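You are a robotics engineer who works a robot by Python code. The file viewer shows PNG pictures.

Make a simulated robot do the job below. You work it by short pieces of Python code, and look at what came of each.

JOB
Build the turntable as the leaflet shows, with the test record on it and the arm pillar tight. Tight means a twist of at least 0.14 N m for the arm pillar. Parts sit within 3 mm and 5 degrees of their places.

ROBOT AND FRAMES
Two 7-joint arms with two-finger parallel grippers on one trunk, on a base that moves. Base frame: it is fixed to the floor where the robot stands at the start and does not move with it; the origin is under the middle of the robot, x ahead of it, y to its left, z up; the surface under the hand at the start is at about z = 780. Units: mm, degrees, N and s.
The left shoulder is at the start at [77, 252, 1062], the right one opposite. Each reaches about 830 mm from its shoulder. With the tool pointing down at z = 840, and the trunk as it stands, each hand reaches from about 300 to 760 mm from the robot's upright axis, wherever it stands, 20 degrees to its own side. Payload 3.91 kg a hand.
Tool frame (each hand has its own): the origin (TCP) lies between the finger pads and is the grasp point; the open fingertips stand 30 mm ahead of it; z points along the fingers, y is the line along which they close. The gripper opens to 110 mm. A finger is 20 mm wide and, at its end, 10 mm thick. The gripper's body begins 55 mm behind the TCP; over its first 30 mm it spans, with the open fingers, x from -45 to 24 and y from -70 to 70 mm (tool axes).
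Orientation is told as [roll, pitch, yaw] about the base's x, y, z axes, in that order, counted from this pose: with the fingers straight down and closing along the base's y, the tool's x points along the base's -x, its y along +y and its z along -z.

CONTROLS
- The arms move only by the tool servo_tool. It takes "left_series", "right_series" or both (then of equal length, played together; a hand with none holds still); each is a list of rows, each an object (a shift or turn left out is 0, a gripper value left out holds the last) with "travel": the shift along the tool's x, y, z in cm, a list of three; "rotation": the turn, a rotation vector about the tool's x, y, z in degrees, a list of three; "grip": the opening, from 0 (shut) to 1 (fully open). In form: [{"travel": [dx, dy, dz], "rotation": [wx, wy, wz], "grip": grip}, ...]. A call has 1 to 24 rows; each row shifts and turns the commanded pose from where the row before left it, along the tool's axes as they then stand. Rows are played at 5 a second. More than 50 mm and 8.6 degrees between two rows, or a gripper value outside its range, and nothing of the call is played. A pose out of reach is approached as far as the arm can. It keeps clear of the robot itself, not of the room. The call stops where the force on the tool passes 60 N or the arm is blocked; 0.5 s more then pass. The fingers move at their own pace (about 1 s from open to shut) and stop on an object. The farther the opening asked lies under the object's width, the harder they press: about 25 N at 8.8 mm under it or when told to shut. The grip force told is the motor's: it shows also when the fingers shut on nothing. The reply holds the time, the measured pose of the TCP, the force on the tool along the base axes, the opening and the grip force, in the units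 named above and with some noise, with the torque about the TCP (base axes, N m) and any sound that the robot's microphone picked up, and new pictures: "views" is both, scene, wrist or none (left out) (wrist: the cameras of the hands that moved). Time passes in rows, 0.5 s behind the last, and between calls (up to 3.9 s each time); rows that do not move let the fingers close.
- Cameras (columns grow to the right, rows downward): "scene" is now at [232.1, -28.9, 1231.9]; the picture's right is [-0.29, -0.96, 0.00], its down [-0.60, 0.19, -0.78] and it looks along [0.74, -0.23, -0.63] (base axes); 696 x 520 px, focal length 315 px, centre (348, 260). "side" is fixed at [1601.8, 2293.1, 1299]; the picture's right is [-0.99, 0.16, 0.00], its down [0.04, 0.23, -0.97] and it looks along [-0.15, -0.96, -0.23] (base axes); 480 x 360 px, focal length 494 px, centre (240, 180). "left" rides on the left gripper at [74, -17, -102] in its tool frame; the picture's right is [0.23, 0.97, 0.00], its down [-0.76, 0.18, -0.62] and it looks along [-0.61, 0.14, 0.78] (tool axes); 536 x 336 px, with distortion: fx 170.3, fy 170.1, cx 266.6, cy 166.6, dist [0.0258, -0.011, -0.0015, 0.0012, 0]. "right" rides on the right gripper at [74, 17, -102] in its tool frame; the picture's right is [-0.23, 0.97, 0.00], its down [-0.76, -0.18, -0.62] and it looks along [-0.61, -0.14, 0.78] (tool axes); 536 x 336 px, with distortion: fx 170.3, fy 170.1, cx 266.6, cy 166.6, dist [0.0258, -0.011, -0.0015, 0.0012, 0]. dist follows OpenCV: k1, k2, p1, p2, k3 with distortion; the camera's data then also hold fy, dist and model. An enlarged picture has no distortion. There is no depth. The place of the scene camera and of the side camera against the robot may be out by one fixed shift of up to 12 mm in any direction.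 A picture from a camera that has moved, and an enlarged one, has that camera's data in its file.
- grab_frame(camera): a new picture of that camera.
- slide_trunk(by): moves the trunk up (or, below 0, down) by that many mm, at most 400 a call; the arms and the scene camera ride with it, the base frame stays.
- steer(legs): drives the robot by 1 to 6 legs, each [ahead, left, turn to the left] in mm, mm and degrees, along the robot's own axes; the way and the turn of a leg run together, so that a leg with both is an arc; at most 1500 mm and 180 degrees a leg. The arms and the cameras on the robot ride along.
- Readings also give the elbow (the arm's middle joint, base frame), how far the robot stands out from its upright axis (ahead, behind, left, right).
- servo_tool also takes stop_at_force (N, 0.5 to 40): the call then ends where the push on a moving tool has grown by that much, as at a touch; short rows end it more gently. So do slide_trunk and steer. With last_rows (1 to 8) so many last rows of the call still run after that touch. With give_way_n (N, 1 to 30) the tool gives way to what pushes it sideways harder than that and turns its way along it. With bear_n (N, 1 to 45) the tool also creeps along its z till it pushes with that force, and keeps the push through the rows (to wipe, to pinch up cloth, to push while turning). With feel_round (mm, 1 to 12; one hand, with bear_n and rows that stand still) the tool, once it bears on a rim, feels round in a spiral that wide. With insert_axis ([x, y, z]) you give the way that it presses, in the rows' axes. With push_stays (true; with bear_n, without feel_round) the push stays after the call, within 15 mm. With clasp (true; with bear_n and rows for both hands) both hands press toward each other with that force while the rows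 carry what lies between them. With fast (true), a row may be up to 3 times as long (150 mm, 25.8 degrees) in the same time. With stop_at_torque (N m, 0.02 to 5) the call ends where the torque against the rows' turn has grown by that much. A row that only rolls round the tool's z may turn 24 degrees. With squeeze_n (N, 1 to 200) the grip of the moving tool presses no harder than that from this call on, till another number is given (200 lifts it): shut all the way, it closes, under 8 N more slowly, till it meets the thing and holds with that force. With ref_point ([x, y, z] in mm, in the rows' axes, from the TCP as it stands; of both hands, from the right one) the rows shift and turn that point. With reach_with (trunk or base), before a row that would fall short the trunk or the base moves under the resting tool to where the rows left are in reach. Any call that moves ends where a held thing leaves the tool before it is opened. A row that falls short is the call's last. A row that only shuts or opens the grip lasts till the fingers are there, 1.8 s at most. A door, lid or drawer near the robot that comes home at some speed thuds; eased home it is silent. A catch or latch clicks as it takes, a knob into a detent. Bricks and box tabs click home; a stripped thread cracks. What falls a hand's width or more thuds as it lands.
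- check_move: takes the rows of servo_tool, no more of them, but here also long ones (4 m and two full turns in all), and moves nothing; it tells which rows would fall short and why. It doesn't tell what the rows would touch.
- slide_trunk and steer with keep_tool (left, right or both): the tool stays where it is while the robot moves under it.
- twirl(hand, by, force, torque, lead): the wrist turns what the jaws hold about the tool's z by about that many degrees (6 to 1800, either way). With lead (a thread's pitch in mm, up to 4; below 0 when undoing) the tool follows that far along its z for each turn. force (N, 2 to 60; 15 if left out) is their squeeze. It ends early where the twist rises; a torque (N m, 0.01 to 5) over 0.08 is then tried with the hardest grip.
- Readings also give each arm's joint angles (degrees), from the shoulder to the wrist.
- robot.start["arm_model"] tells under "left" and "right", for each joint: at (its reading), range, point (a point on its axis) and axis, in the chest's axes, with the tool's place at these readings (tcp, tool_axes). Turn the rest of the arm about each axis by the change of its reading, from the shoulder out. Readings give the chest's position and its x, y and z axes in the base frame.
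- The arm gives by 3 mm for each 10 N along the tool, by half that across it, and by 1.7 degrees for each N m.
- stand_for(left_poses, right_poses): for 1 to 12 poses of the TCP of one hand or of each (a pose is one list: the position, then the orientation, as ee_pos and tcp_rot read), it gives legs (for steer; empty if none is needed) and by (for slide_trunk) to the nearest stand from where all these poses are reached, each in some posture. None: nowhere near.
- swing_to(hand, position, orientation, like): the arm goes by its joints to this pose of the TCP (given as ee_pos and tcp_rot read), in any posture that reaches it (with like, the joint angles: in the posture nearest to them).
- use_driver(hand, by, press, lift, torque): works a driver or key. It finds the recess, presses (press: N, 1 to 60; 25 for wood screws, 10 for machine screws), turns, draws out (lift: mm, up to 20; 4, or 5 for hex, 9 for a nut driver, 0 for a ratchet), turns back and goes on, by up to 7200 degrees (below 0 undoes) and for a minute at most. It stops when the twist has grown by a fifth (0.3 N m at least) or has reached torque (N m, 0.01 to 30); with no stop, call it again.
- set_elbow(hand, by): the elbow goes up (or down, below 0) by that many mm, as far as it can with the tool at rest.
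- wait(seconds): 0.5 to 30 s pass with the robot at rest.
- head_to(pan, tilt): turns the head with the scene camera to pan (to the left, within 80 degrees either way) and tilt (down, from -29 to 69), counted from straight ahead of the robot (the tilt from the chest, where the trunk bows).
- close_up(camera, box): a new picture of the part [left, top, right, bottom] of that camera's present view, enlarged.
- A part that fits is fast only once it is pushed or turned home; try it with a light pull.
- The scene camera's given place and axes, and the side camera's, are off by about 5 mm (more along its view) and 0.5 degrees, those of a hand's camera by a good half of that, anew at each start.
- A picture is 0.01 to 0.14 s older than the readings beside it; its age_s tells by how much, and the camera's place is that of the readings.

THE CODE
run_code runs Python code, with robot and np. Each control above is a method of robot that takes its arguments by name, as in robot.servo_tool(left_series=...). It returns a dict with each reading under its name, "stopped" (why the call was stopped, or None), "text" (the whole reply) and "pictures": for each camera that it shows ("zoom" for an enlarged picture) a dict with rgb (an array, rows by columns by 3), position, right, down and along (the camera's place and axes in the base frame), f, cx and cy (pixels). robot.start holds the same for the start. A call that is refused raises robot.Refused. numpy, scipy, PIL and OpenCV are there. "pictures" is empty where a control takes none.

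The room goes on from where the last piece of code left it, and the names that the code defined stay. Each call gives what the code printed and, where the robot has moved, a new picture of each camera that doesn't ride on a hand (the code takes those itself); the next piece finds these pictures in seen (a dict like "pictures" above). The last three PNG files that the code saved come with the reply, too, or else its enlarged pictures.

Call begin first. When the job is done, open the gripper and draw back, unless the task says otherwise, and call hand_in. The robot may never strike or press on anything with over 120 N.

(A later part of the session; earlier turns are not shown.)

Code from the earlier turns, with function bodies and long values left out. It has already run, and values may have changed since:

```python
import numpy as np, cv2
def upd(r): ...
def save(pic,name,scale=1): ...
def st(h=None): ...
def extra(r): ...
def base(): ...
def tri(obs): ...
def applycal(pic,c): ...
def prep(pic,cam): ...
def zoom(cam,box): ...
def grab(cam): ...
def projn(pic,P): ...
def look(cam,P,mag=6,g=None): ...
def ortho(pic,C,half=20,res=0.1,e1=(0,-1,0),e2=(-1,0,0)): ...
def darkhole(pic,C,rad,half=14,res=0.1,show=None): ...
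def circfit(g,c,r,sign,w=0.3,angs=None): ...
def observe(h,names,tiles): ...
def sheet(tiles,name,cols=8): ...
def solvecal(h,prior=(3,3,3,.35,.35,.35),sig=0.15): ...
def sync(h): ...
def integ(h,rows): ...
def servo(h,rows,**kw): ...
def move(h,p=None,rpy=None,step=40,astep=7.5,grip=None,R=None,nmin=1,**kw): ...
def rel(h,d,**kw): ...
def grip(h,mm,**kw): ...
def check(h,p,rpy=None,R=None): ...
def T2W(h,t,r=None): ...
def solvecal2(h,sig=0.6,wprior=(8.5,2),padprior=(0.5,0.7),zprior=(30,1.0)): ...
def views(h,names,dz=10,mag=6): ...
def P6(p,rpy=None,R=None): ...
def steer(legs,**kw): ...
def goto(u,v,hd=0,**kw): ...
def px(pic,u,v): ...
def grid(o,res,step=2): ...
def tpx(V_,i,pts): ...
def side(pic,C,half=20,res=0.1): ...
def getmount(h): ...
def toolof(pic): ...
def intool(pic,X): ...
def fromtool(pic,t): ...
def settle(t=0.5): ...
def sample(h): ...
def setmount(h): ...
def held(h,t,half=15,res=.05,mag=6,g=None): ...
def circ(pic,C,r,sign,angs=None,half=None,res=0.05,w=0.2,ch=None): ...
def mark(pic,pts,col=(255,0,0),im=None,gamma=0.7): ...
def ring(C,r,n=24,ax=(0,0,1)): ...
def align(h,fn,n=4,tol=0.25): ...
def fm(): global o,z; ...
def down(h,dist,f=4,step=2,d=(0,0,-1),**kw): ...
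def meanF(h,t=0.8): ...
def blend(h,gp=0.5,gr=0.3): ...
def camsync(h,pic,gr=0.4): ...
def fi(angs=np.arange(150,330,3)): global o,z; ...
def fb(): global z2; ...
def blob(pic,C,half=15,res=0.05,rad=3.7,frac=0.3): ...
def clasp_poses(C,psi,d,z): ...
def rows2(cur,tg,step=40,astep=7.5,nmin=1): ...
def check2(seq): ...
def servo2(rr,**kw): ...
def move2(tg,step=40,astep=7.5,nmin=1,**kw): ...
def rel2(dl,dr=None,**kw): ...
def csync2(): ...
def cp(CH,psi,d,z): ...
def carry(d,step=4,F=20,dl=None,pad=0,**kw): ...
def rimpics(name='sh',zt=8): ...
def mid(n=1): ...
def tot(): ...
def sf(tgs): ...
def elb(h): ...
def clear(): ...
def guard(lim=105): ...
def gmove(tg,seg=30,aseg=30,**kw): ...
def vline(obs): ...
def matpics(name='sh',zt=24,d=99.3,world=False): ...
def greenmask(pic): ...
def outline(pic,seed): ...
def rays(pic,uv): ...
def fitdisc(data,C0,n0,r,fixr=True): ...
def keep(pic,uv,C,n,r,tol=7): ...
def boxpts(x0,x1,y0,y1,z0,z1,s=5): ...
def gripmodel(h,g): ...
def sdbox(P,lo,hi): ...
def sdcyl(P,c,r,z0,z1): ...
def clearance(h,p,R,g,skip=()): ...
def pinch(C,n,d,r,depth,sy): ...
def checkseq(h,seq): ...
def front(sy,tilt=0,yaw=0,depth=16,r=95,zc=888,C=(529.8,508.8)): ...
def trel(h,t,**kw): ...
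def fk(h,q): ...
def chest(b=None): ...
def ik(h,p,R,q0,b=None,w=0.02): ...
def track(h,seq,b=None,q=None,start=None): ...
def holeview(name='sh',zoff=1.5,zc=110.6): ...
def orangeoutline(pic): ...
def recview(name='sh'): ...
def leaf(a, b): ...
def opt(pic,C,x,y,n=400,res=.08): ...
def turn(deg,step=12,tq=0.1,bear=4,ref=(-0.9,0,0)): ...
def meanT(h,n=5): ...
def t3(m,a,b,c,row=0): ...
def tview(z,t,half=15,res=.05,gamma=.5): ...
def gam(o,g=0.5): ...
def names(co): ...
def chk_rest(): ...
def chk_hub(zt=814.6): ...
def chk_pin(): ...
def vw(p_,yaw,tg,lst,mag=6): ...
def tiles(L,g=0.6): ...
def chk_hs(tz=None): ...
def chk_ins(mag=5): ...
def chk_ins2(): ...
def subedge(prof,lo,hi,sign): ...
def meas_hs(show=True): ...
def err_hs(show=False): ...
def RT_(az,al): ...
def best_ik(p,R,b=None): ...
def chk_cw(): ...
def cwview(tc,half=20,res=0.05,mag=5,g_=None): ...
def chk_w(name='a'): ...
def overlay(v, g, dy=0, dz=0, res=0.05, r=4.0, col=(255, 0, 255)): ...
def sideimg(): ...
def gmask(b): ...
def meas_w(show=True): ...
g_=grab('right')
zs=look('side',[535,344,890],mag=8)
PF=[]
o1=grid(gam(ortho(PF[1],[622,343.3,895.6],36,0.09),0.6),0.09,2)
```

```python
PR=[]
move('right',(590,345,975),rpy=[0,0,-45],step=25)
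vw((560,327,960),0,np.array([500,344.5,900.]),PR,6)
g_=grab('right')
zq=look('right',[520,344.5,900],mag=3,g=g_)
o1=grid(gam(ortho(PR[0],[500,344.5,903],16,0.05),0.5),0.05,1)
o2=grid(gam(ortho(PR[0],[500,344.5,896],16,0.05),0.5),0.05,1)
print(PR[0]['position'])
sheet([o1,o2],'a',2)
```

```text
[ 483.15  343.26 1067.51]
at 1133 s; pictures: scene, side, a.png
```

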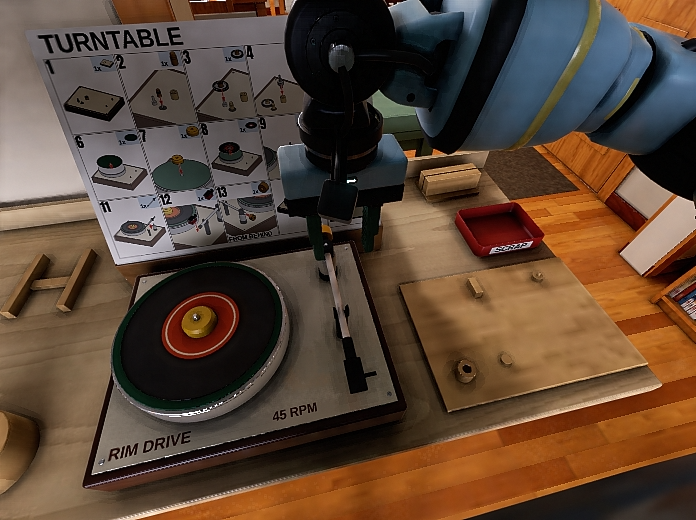

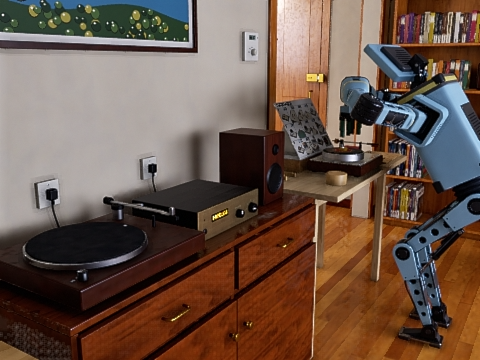

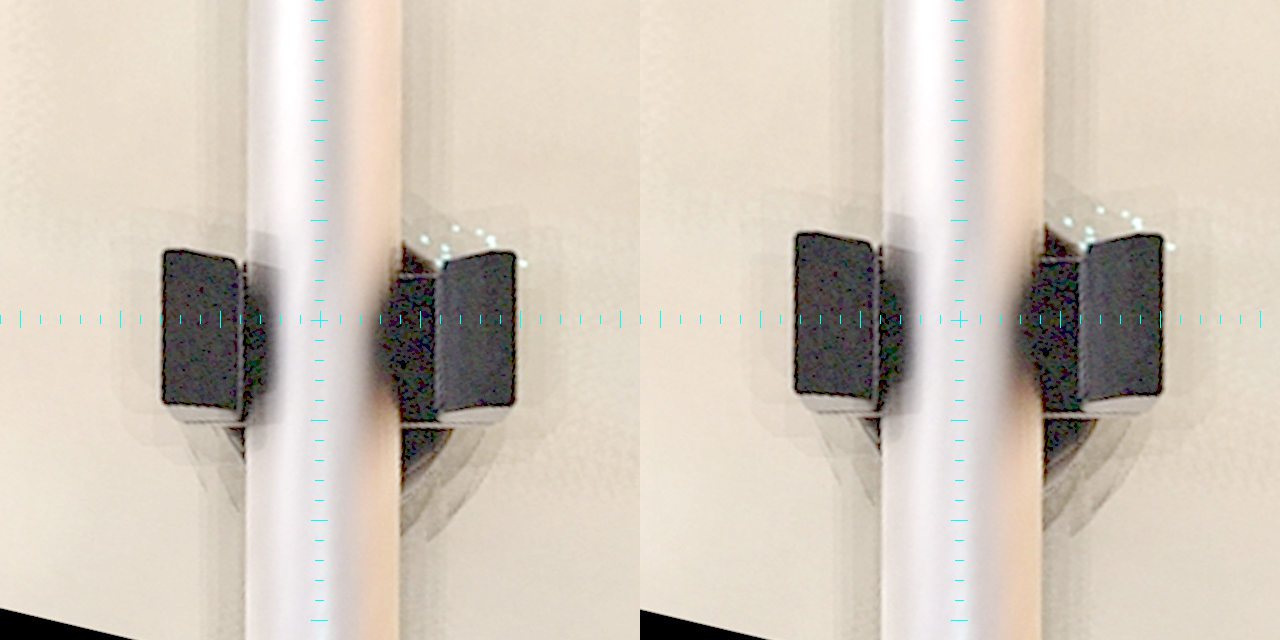

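```python
rel('right',(0,0,40),step=20)
move('right',(520,200,1010),rpy=[0,0,0],step=30,grip=1.0)
move('right',(480,60,1010),rpy=[0,0,0],step=30)
settle(1.0); st('right'); st('left')
upd(robot.head_to(pan=8,tilt=48))
zs=look('scene',[530,450,870],mag=2); save(gam(zs['rgb'],0.8),'a',2)
zs=look('side',[530,440,870],mag=5); save(gam(zs['rgb'],0.8),'b',2.5)
upd(robot.head_to(pan=30,tilt=45)); save(gam(grab('scene')['rgb'],0.8),'c',1.6)
upd(robot.head_to(pan=-5,tilt=48))
```

```text
right p [ 477.75   57.68 1010.3 ] rpy [ 0.  -0.1 -0.1] F [0.65 0.17 0.2 ] T [-0.   -0.01  0.02] open 109.9 gf 0.0 q [131.0, 72.7, -74.1, 125.0, -73.2, 108.1, -124.9]
left p [ 430.41  700.5  1012.6 ] rpy [  0.    0.  -14.9] F [-0.02 -0.28 -1.  ] T [-0.02 -0.01 -0.01] open 109.7 gf 0.2 q [148.8, 73.2, -89.5, 135.6, 114.6, -102.4, 50.6]
at 1141 s; pictures: scene, side, a.png, b.png, c.png
```

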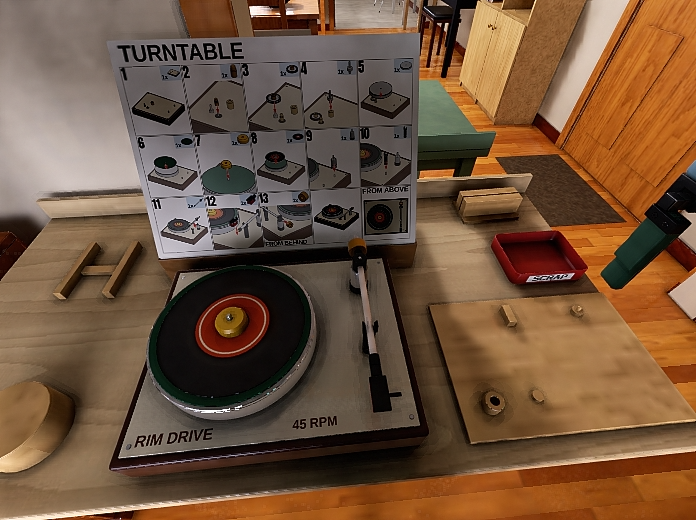

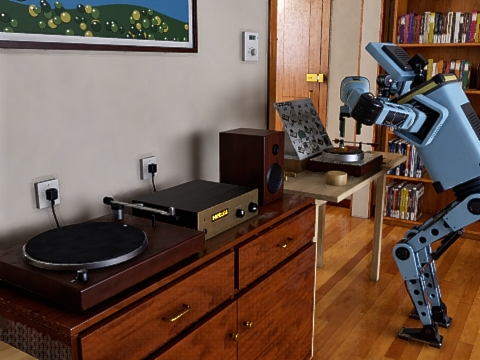

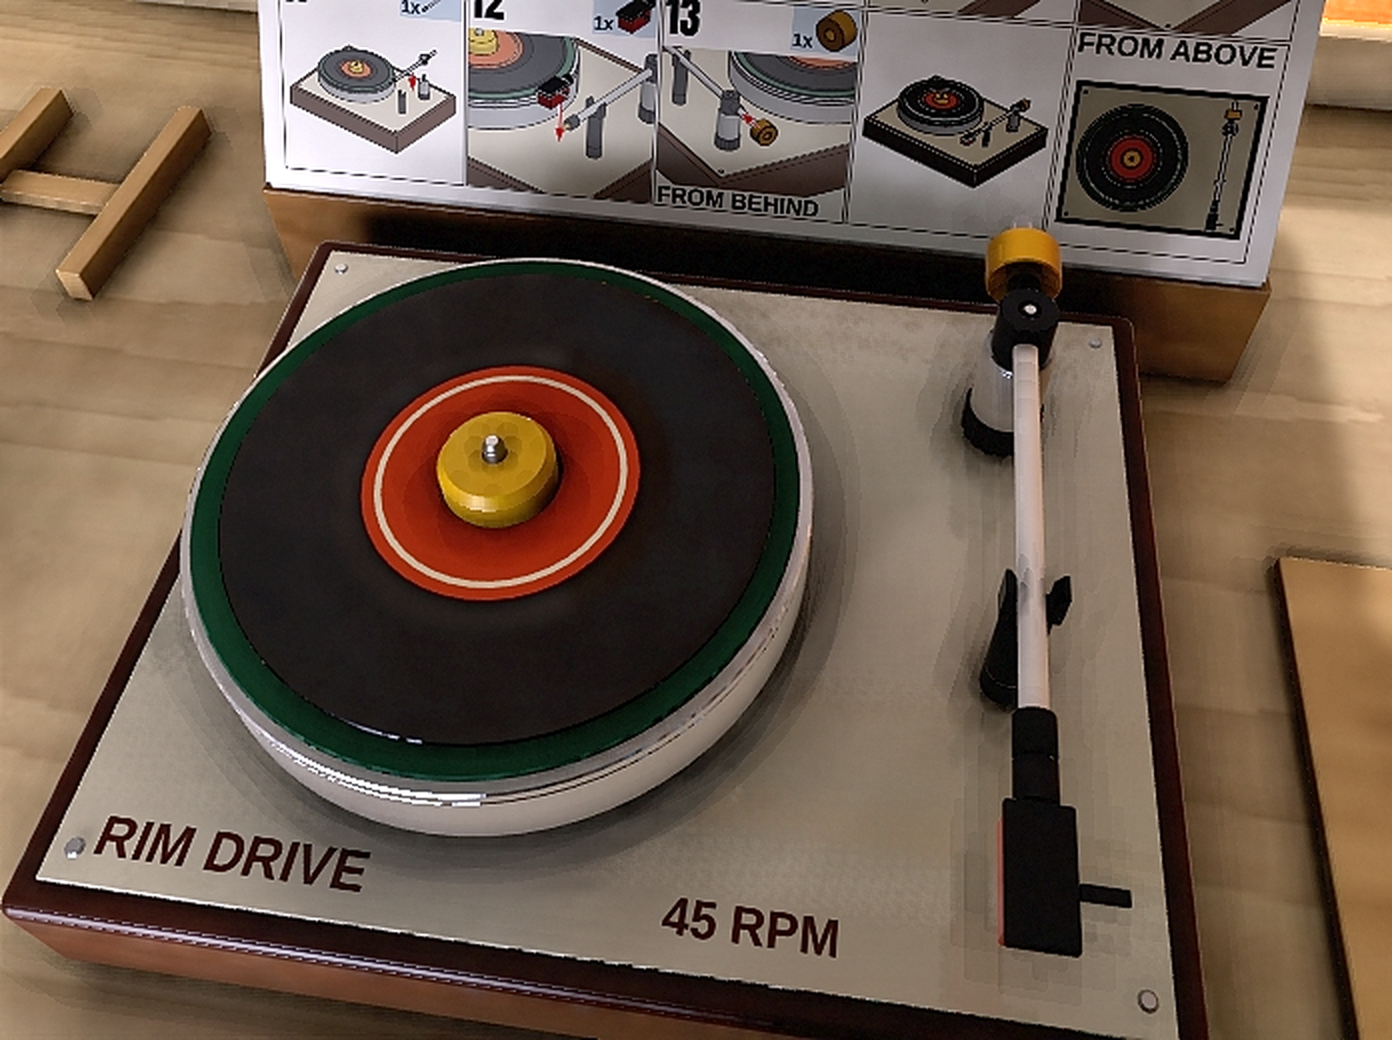

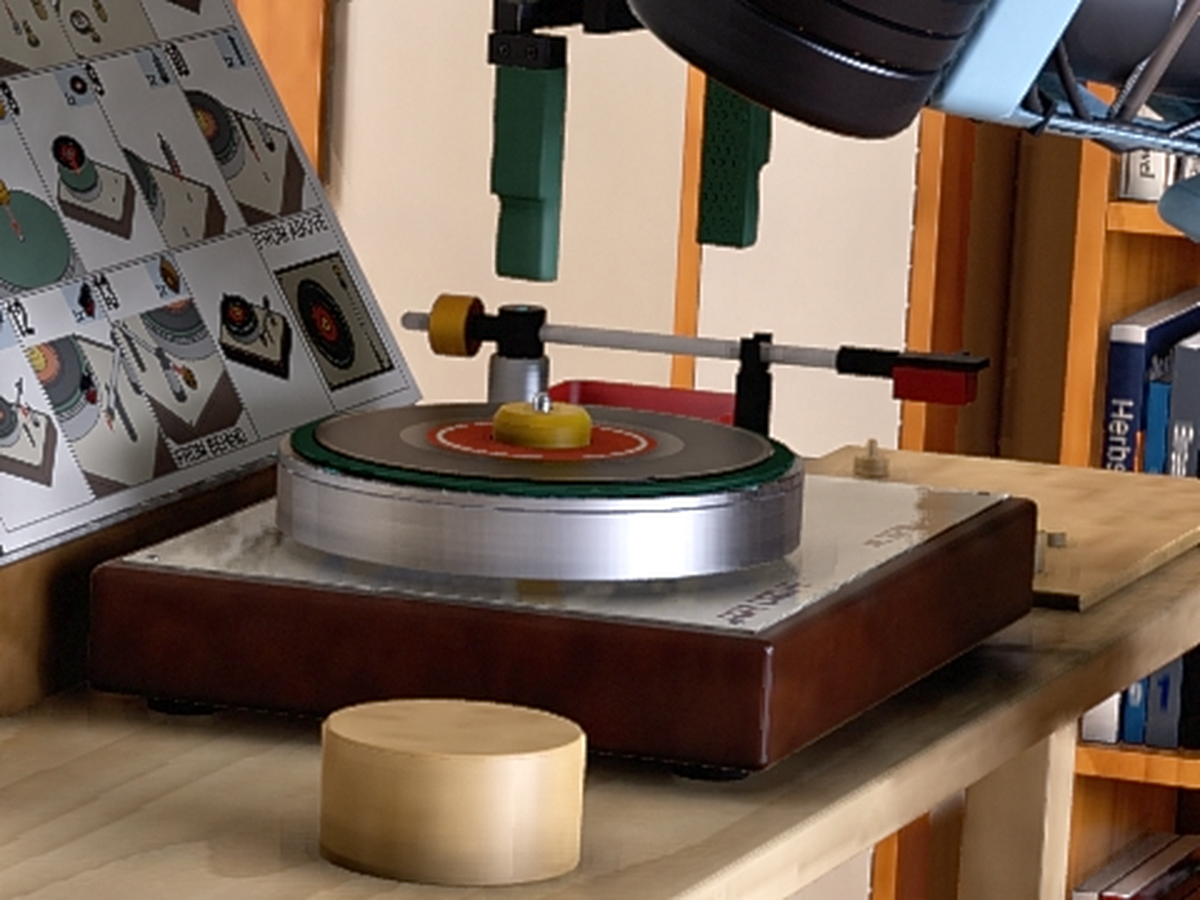

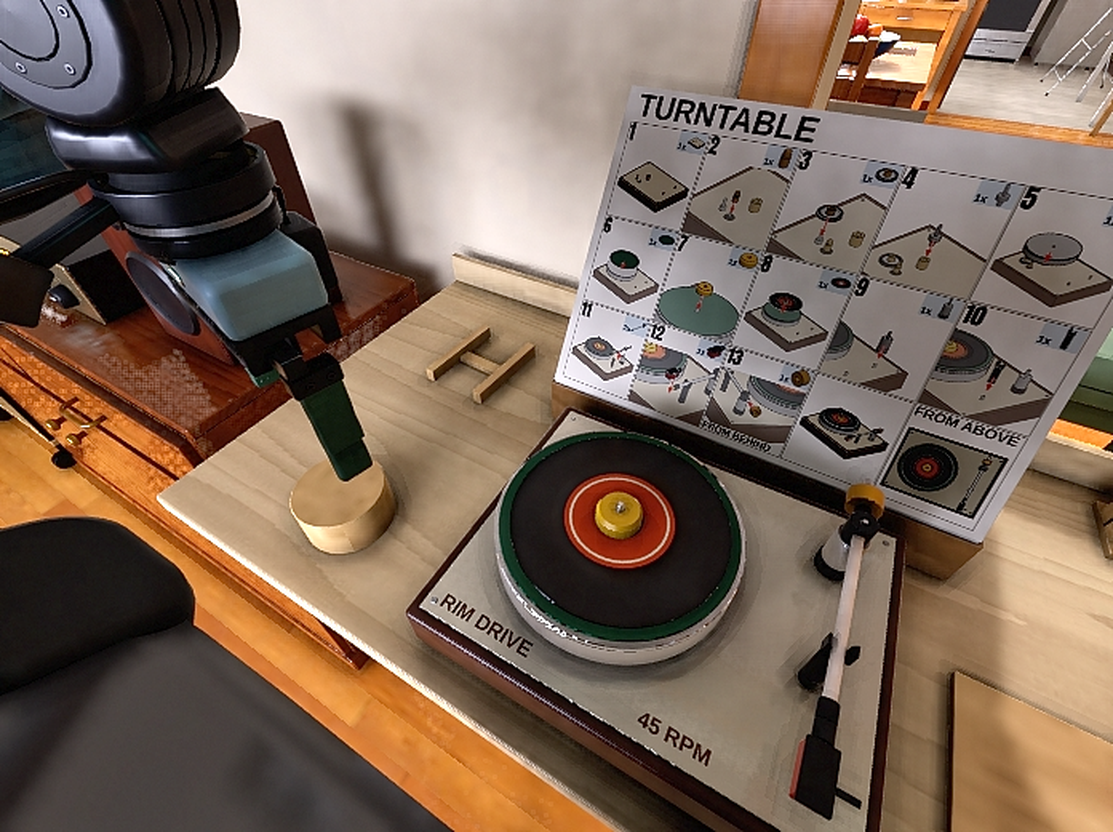

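Request:
hand_in()

```text
Handed in.
```

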